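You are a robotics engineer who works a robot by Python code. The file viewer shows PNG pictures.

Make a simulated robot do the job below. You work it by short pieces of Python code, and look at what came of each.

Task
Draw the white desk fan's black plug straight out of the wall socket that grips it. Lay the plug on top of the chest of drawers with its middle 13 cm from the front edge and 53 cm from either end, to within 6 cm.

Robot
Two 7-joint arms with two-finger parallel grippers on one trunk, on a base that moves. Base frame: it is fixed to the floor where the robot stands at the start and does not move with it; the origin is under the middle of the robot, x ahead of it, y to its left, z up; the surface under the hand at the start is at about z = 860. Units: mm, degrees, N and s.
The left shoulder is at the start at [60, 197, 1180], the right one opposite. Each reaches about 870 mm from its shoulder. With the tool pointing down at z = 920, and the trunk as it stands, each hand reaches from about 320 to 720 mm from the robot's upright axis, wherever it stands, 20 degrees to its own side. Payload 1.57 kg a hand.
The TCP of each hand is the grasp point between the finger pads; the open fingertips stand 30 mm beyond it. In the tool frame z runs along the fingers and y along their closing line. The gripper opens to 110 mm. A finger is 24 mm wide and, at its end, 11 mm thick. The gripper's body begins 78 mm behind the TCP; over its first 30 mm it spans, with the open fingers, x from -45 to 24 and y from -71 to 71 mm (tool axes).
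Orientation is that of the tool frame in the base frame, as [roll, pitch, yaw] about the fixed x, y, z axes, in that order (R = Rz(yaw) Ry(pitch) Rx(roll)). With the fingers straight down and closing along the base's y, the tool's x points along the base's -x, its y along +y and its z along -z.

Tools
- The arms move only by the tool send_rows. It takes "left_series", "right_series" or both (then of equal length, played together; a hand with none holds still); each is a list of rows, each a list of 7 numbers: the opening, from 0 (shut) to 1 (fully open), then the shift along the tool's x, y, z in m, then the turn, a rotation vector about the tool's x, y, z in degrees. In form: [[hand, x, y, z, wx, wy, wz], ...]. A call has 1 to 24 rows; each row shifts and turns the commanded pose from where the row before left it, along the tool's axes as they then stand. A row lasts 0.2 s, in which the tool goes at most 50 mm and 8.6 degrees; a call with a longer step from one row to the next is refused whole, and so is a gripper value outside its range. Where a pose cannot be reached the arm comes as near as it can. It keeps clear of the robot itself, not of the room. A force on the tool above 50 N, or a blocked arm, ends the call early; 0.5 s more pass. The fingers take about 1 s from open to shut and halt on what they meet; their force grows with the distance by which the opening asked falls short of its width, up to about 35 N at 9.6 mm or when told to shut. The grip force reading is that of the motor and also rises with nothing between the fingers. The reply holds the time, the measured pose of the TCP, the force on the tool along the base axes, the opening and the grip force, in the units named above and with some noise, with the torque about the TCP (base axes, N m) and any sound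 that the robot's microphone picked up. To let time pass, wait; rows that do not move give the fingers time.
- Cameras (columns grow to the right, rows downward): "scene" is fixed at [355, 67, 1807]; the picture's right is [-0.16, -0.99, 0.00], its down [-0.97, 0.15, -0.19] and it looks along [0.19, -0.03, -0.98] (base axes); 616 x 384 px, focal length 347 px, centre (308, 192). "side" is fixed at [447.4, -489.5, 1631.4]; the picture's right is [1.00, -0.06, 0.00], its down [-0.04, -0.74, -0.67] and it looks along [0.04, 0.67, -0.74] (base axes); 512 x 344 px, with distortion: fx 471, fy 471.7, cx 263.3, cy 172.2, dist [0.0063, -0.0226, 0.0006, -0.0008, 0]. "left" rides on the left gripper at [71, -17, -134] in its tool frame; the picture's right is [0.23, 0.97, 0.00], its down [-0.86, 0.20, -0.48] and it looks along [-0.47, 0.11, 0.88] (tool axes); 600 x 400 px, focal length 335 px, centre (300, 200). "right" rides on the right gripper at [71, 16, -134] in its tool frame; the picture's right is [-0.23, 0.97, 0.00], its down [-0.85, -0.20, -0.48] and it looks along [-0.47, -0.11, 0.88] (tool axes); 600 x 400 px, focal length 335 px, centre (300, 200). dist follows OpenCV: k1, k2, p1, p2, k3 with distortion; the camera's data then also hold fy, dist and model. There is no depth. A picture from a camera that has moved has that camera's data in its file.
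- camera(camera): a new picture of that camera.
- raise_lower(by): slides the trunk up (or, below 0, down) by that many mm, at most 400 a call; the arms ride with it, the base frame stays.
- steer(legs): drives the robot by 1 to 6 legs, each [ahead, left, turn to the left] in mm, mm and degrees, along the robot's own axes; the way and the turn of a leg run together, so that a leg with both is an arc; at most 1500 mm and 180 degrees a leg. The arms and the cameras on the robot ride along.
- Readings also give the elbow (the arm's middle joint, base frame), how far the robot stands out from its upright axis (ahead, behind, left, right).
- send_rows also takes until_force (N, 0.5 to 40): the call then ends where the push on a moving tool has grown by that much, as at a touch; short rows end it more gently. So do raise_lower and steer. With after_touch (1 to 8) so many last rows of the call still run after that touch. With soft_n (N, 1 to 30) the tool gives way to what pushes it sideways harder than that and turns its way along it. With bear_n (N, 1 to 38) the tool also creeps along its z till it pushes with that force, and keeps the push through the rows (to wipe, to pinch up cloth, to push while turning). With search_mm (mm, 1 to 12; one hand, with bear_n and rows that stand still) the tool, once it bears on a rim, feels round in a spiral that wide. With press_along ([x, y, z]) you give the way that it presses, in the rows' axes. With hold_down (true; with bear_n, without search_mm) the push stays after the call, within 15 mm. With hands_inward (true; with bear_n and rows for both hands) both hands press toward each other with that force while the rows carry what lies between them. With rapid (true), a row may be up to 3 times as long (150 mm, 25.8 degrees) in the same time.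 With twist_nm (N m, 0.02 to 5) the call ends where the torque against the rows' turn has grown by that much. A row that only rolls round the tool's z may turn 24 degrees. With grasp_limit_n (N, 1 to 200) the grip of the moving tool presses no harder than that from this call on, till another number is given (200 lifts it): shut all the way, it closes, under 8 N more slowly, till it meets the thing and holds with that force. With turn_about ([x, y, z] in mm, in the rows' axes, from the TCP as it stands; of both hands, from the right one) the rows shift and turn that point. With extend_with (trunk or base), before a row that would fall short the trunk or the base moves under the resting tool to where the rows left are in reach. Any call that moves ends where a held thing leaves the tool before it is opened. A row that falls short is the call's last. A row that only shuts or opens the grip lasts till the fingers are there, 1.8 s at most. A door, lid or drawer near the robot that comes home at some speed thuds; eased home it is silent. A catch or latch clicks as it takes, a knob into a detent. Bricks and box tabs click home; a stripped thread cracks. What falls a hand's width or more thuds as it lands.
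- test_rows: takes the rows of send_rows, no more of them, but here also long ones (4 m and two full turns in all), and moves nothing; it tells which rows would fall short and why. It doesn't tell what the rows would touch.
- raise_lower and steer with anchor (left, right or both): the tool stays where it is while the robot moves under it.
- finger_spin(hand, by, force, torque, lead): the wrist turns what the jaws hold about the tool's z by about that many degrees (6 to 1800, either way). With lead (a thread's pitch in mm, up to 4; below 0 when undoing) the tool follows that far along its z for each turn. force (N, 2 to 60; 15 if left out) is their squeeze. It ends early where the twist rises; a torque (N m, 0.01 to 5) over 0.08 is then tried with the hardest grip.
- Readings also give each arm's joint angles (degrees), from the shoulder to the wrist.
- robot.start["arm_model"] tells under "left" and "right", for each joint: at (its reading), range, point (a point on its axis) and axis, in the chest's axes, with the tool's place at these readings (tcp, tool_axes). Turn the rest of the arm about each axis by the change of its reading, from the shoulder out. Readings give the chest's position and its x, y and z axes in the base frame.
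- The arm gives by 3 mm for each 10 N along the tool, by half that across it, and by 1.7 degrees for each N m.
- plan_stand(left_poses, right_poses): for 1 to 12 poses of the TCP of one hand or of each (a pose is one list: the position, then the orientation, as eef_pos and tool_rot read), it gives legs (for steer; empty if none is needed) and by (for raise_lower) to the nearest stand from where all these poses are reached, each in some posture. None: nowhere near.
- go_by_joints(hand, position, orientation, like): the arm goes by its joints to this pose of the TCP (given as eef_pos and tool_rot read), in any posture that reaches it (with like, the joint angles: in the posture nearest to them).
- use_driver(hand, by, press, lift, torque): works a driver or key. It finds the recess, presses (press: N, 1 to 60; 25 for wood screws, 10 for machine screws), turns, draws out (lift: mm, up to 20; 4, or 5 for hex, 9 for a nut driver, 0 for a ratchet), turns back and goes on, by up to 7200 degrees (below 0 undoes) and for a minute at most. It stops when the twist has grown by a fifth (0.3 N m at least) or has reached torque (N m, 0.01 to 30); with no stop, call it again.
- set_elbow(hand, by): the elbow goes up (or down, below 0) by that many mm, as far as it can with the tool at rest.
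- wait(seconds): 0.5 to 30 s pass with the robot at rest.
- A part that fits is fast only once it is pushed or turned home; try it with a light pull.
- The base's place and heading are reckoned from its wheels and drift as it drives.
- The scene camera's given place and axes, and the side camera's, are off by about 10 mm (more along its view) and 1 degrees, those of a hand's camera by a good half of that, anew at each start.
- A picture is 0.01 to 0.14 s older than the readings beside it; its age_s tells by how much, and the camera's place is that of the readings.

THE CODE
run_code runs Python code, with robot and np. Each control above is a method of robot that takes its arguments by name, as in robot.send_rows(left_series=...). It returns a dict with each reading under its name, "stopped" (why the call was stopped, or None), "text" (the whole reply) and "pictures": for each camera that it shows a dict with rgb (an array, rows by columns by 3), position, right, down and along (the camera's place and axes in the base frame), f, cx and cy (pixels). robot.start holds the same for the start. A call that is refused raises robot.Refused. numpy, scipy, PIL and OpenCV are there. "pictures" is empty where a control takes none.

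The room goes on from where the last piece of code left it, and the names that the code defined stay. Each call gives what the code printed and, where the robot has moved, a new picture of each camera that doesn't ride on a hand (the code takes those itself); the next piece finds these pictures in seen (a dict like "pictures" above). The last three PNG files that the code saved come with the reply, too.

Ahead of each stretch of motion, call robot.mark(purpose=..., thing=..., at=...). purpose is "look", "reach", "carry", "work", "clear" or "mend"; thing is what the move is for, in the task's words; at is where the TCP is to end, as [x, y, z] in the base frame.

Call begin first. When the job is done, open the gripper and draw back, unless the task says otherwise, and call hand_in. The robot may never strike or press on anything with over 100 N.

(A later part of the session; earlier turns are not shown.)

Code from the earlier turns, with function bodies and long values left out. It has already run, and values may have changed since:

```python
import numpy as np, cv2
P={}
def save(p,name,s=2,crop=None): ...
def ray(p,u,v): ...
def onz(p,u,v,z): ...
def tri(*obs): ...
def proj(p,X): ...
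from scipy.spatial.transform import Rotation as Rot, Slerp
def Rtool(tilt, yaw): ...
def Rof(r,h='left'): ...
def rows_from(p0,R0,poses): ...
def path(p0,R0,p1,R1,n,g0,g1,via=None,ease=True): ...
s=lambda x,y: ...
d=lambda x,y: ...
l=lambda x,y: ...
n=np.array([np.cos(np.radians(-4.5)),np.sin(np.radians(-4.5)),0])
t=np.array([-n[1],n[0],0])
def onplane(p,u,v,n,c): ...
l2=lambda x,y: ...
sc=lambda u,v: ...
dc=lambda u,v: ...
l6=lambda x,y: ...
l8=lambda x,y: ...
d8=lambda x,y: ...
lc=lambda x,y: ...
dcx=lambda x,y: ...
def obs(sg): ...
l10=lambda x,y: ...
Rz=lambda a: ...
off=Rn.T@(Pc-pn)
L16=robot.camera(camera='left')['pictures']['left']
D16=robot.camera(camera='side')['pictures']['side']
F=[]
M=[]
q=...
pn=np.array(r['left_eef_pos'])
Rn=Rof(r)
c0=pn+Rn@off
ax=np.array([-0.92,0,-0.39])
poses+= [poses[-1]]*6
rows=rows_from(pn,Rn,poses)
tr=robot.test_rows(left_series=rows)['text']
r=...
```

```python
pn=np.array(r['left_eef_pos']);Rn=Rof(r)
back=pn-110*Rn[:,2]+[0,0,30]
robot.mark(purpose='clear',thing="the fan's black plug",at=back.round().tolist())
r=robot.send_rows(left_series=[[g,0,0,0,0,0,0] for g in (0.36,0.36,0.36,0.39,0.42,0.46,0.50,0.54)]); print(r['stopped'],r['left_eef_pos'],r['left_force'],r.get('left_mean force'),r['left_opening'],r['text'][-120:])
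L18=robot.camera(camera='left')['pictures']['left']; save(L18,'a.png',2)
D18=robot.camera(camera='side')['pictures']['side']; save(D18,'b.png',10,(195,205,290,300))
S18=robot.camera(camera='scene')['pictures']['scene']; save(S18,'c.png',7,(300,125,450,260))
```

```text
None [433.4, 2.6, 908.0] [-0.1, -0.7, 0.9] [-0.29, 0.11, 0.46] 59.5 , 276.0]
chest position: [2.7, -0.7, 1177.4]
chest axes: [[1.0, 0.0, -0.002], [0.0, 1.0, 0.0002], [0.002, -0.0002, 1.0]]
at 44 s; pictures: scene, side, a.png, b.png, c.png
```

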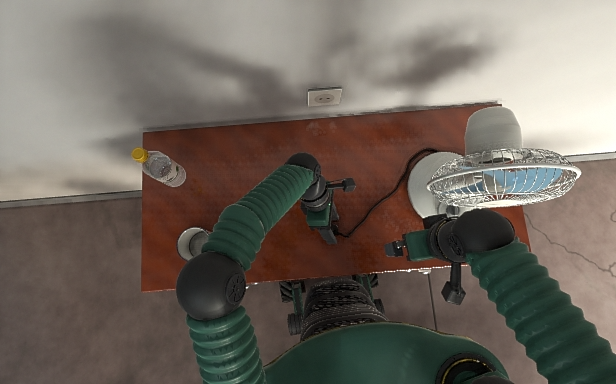

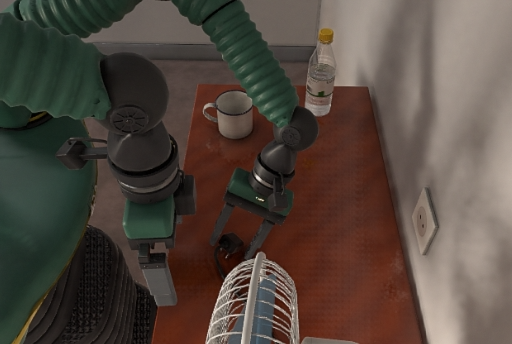

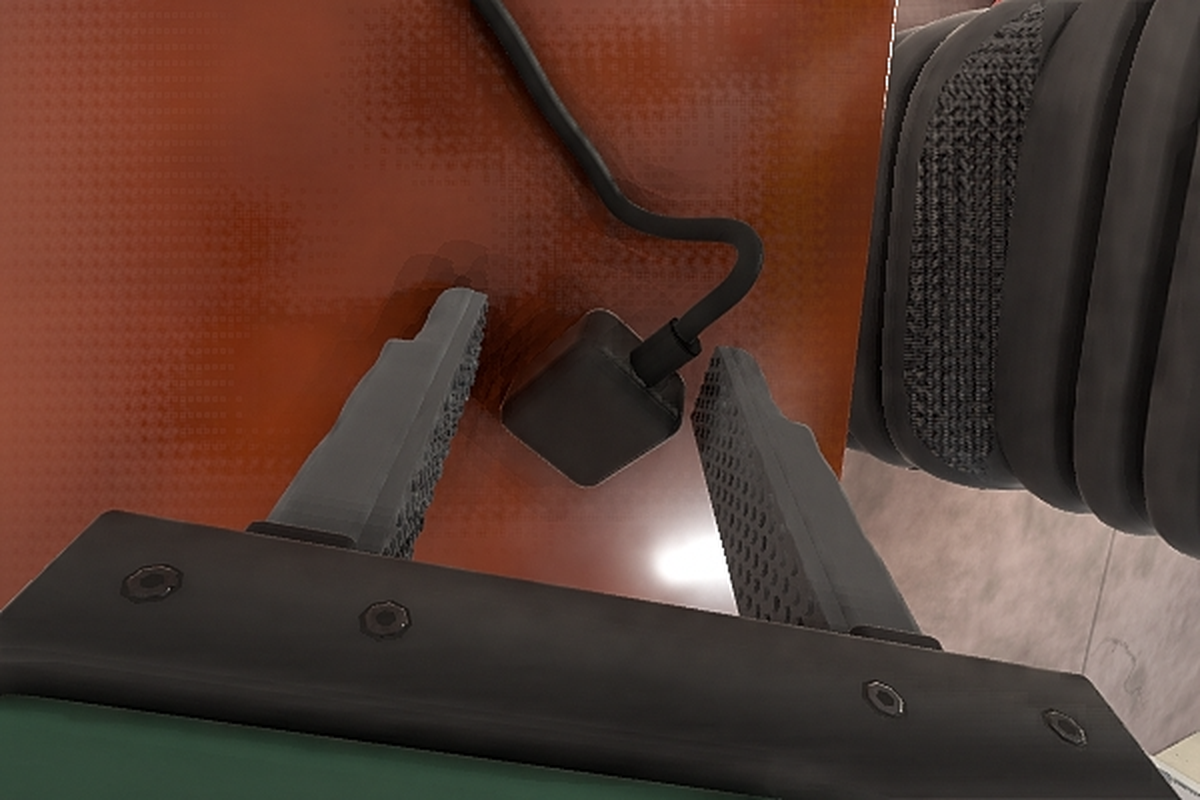

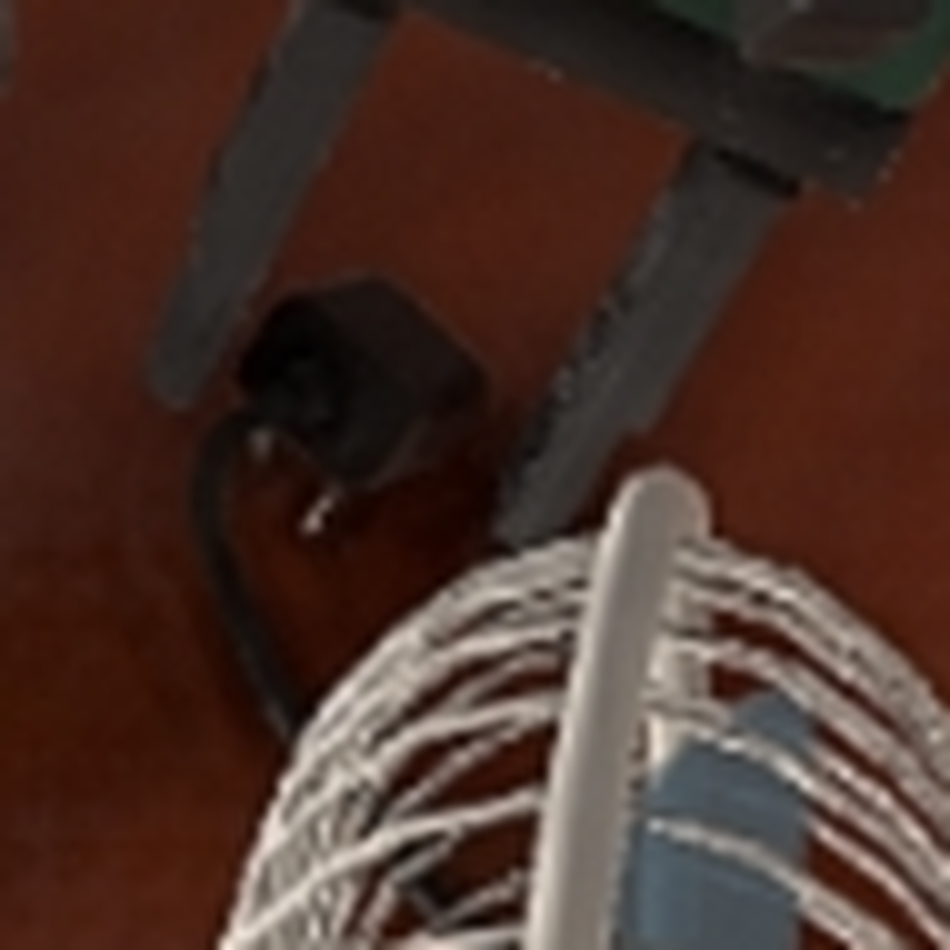

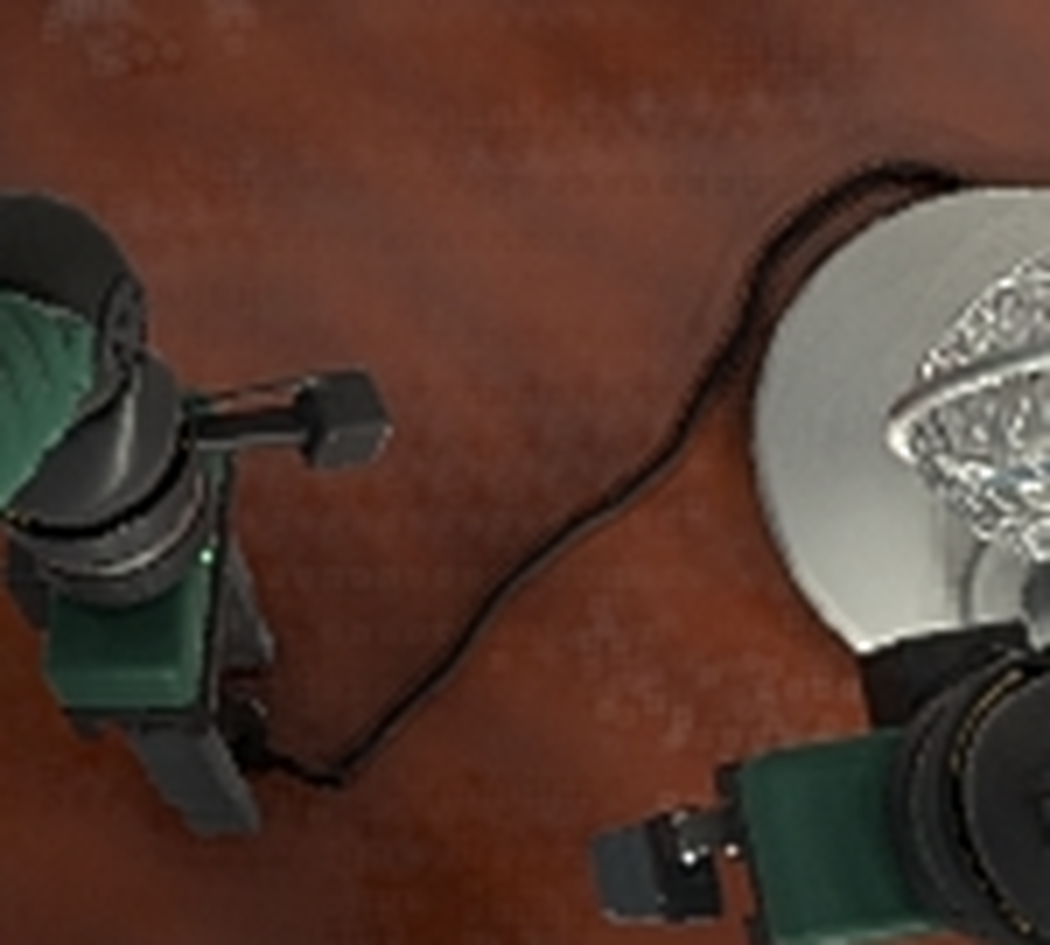

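```python
pn=np.array(r['left_eef_pos']);Rn=Rof(r)
poses=[(g,pn-c*Rn[:,2]+[0,0,u],Rn) for g,c,u in [(0.58,4,0),(0.65,12,0),(0.73,25,0),(0.82,43,2),(0.91,65,8),(1,86,17),(1,102,25),(1,110,30)]]
r=robot.send_rows(left_series=rows_from(pn,Rn,poses),grasp_limit_n=200); print(r['text'])
L19=robot.camera(camera='left')['pictures']['left']
D19=robot.camera(camera='side')['pictures']['side']
w=robot.wait(seconds=3)
L20=robot.camera(camera='left')['pictures']['left']; save(L20,'a.png',2)
D20=robot.camera(camera='side')['pictures']['side']; save(D20,'b.png',10,(195,205,290,300))
S20=robot.camera(camera='scene')['pictures']['scene']; save(S20,'c.png',10,(290,185,380,275))
def dark(p,box):
    a=np.asarray(p['rgb']).astype(float)[box[1]:box[3],box[0]:box[2]]; m=(a[...,0]<42); yy,xx=np.nonzero(m); return m.sum(),xx.mean()+box[0],yy.mean()+box[1]
print(dark(D19,(212,225,250,258)),dark(D20,(212,225,250,258)))
```

```text
t: 46.1
left_eef_pos: [480.6, 24.3, 1037.9]
left_tool_rot: [158.2, -18.1, -99.7]
left_force: [-0.4, -0.8, 0.9]
left_wrist_torque: [-0.02, 0.04, 0.0]
left_opening: 109.8
left_grip_force: 0.0
left_joint angles: [8.8, 50.3, 37.3, 74.3, -6.7, 81.5, 100.9]
left_elbow: [314.3, 216.1, 1354.8]
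right_eef_pos: [350.1, -150.4, 1120.9]
right_tool_rot: [180.0, -0.1, 180.0]
right_force: [1.0, -0.2, 1.1]
right_wrist_torque: [-0.01, 0.0, -0.02]
right_opening: 109.9
right_grip_force: 0.0
right_joint angles: [-11.1, -5.4, -2.0, 125.6, -0.2, 59.9, 9.3]
right_elbow: [65.4, -199.4, 1488.6]
left joints allow a turn about the tool's z of: [310.0, -80.0]
trunk travel left (down, up): [-674.0, 316.0]
robot x, y, heading: [4.3, 0.0, -0.2]
stands out: [639.0, 289.0, 287.0, 276.0]
chest position: [1.8, -0.7, 1177.1]
chest axes: [[1.0, 0.0, -0.0021], [0.0, 1.0, 0.0002], [0.0021, -0.0002, 1.0]]
(np.int64(507), np.float64(229.46745562130178), np.float64(245.5976331360947)) (np.int64(509), np.float64(229.4459724950884), np.float64(245.5893909626719))
at 49 s; pictures: scene, side, a.png, b.png, c.png
```

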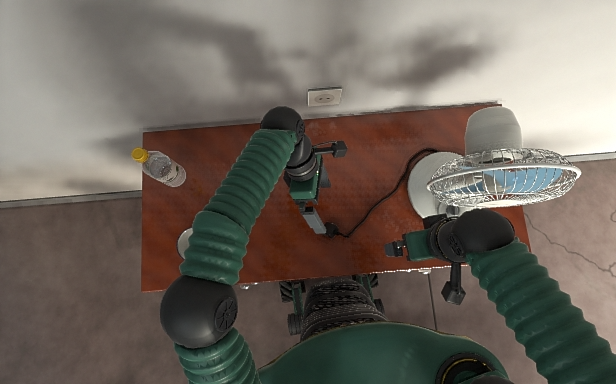

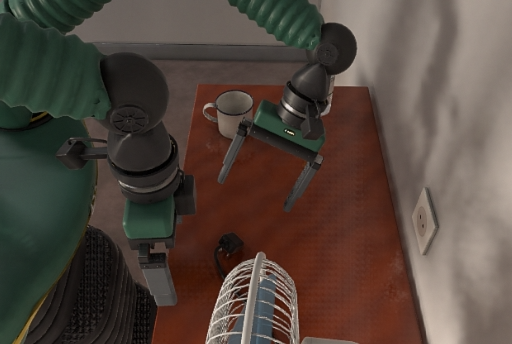

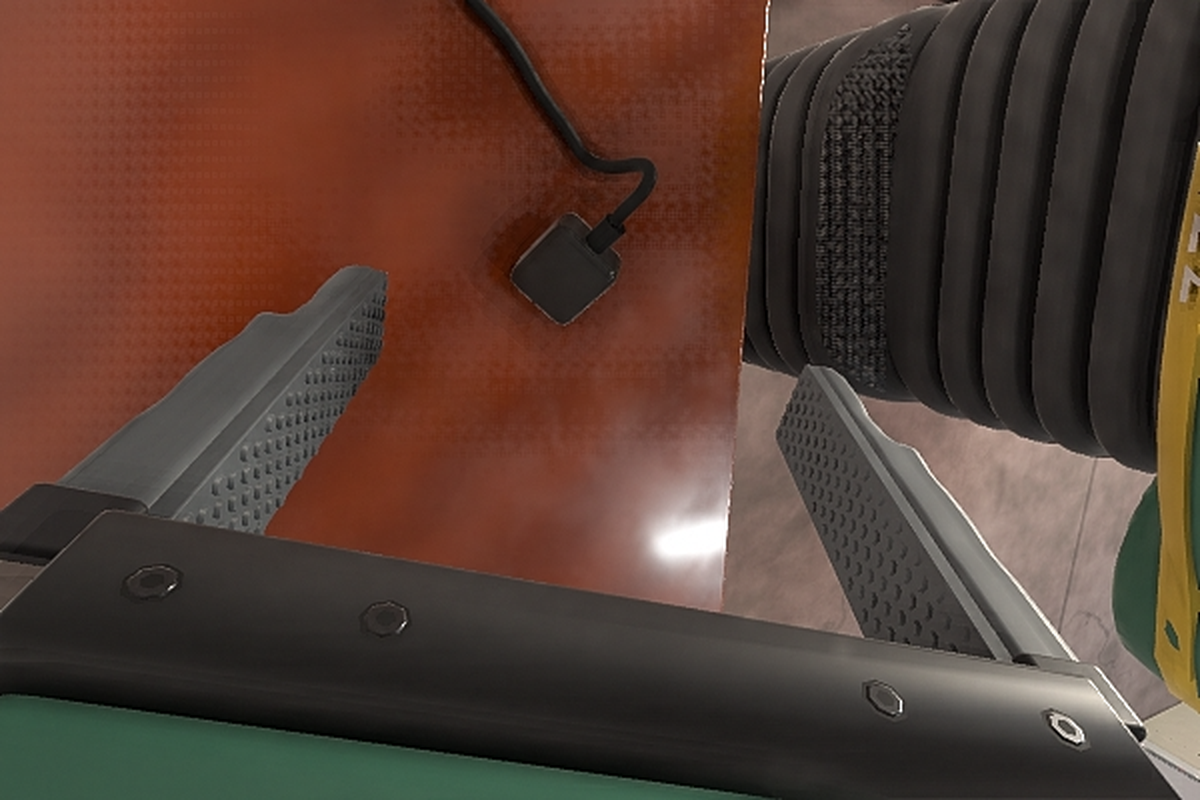

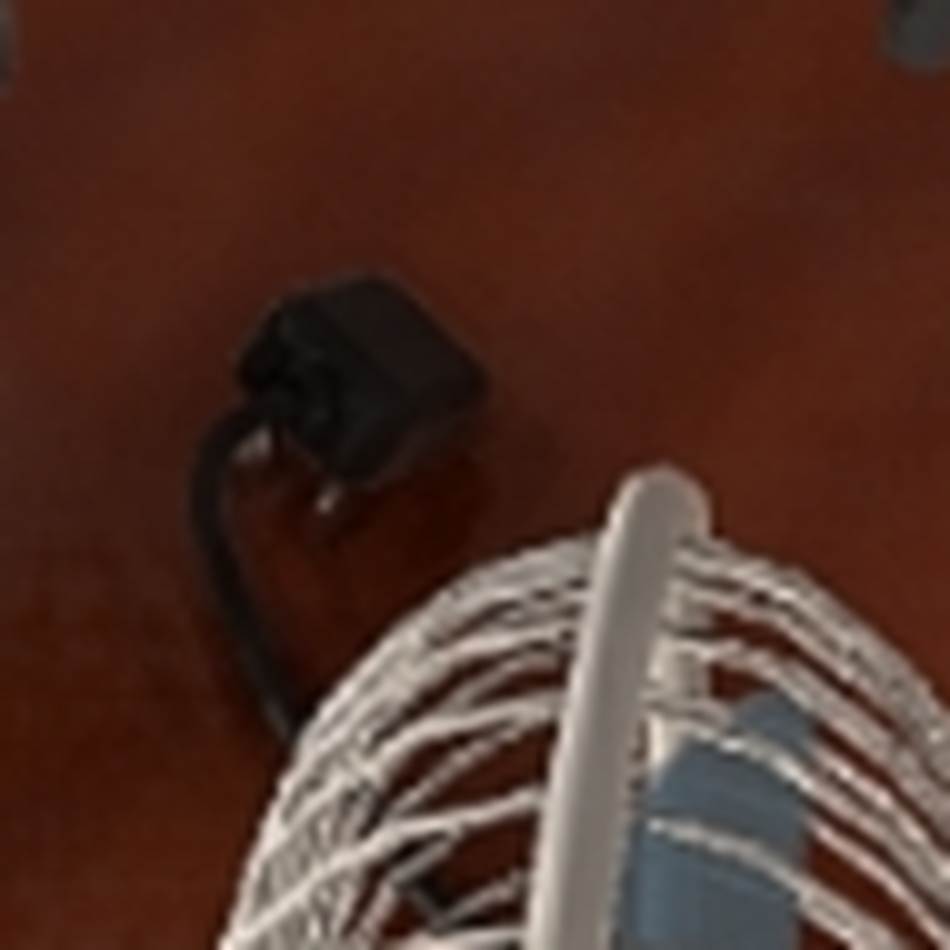

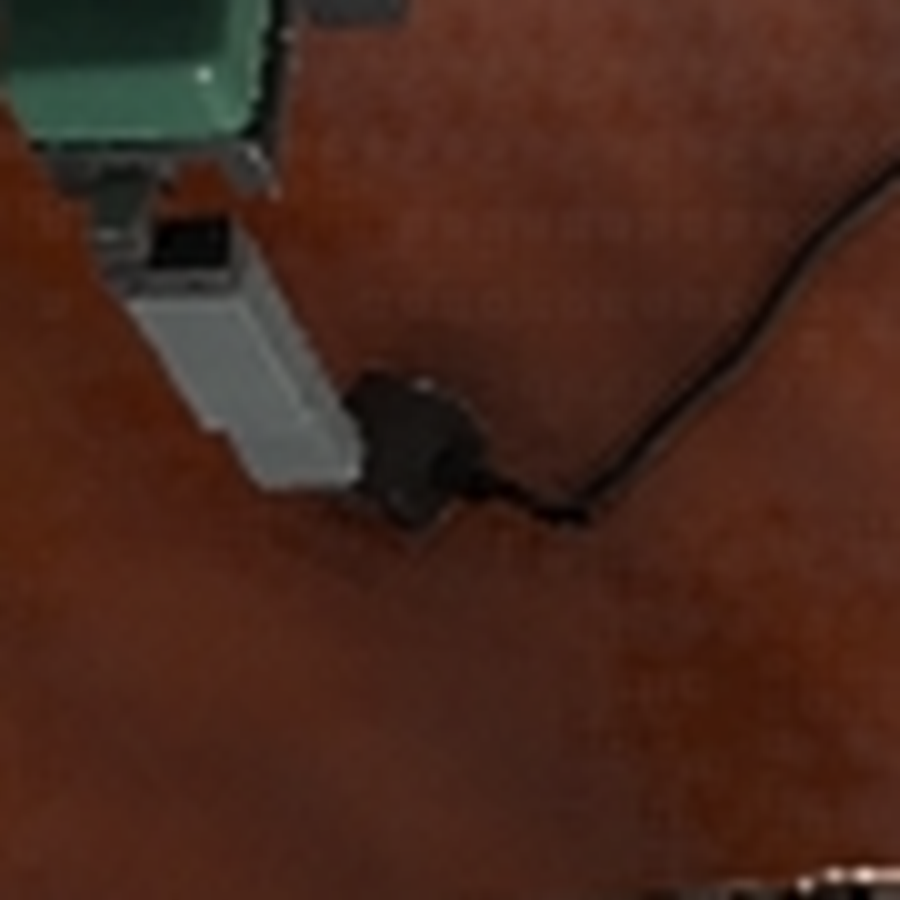

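```python
X,e=tri((L20,566/2-1.5,269/2-5),(D20,195+36.2+2.75,205+37.8-0.9),(S20,290+40.8-2.6,185+45-1.4))
print(X,e,'from front',round(X@n-300,1),'from left end',round(546-X@t,1),'from right end',round(X@t+499,1),'miss',round(np.hypot(X@n-430,X@t-23.5),1),'height',X[2]-857)
a=np.asarray(P['scene']['rgb']);b_=np.asarray(S20['rgb']);c=np.asarray(P['side']['rgb']);d_=np.asarray(D20['rgb'])
def shift(A,B,box,m=6):
    T_=A[box[1]:box[3],box[0]:box[2]].astype(np.float32);W=B[box[1]-m:box[3]+m,box[0]-m:box[2]+m].astype(np.float32)
    R_=cv2.matchTemplate(W,T_,cv2.TM_CCOEFF_NORMED);_,v,_,loc=cv2.minMaxLoc(R_);return loc[0]-m,loc[1]-m,round(v,2)
print('fan',shift(a,b_,(440,108,582,200)),'fan base',shift(a,b_,(406,175,428,215)),'bottle',shift(a,b_,(128,145,180,185)),'mug',shift(c,d_,(202,90,235,130)))
```

```text
[424.1   3.6 886.2] [2.8, 2.6, 1.7] from front 122.5 from left end 509.1 from right end 535.9 miss 15.3 height 29.200000000000045
fan (0, 0, 1.0) fan base (0, 0, 1.0) bottle (0, 0, 1.0) mug (0, 0, 1.0)
at 49 s; pictures: none, as the robot has not moved
```

Request:
hand_in()

```text
Handed in.
```

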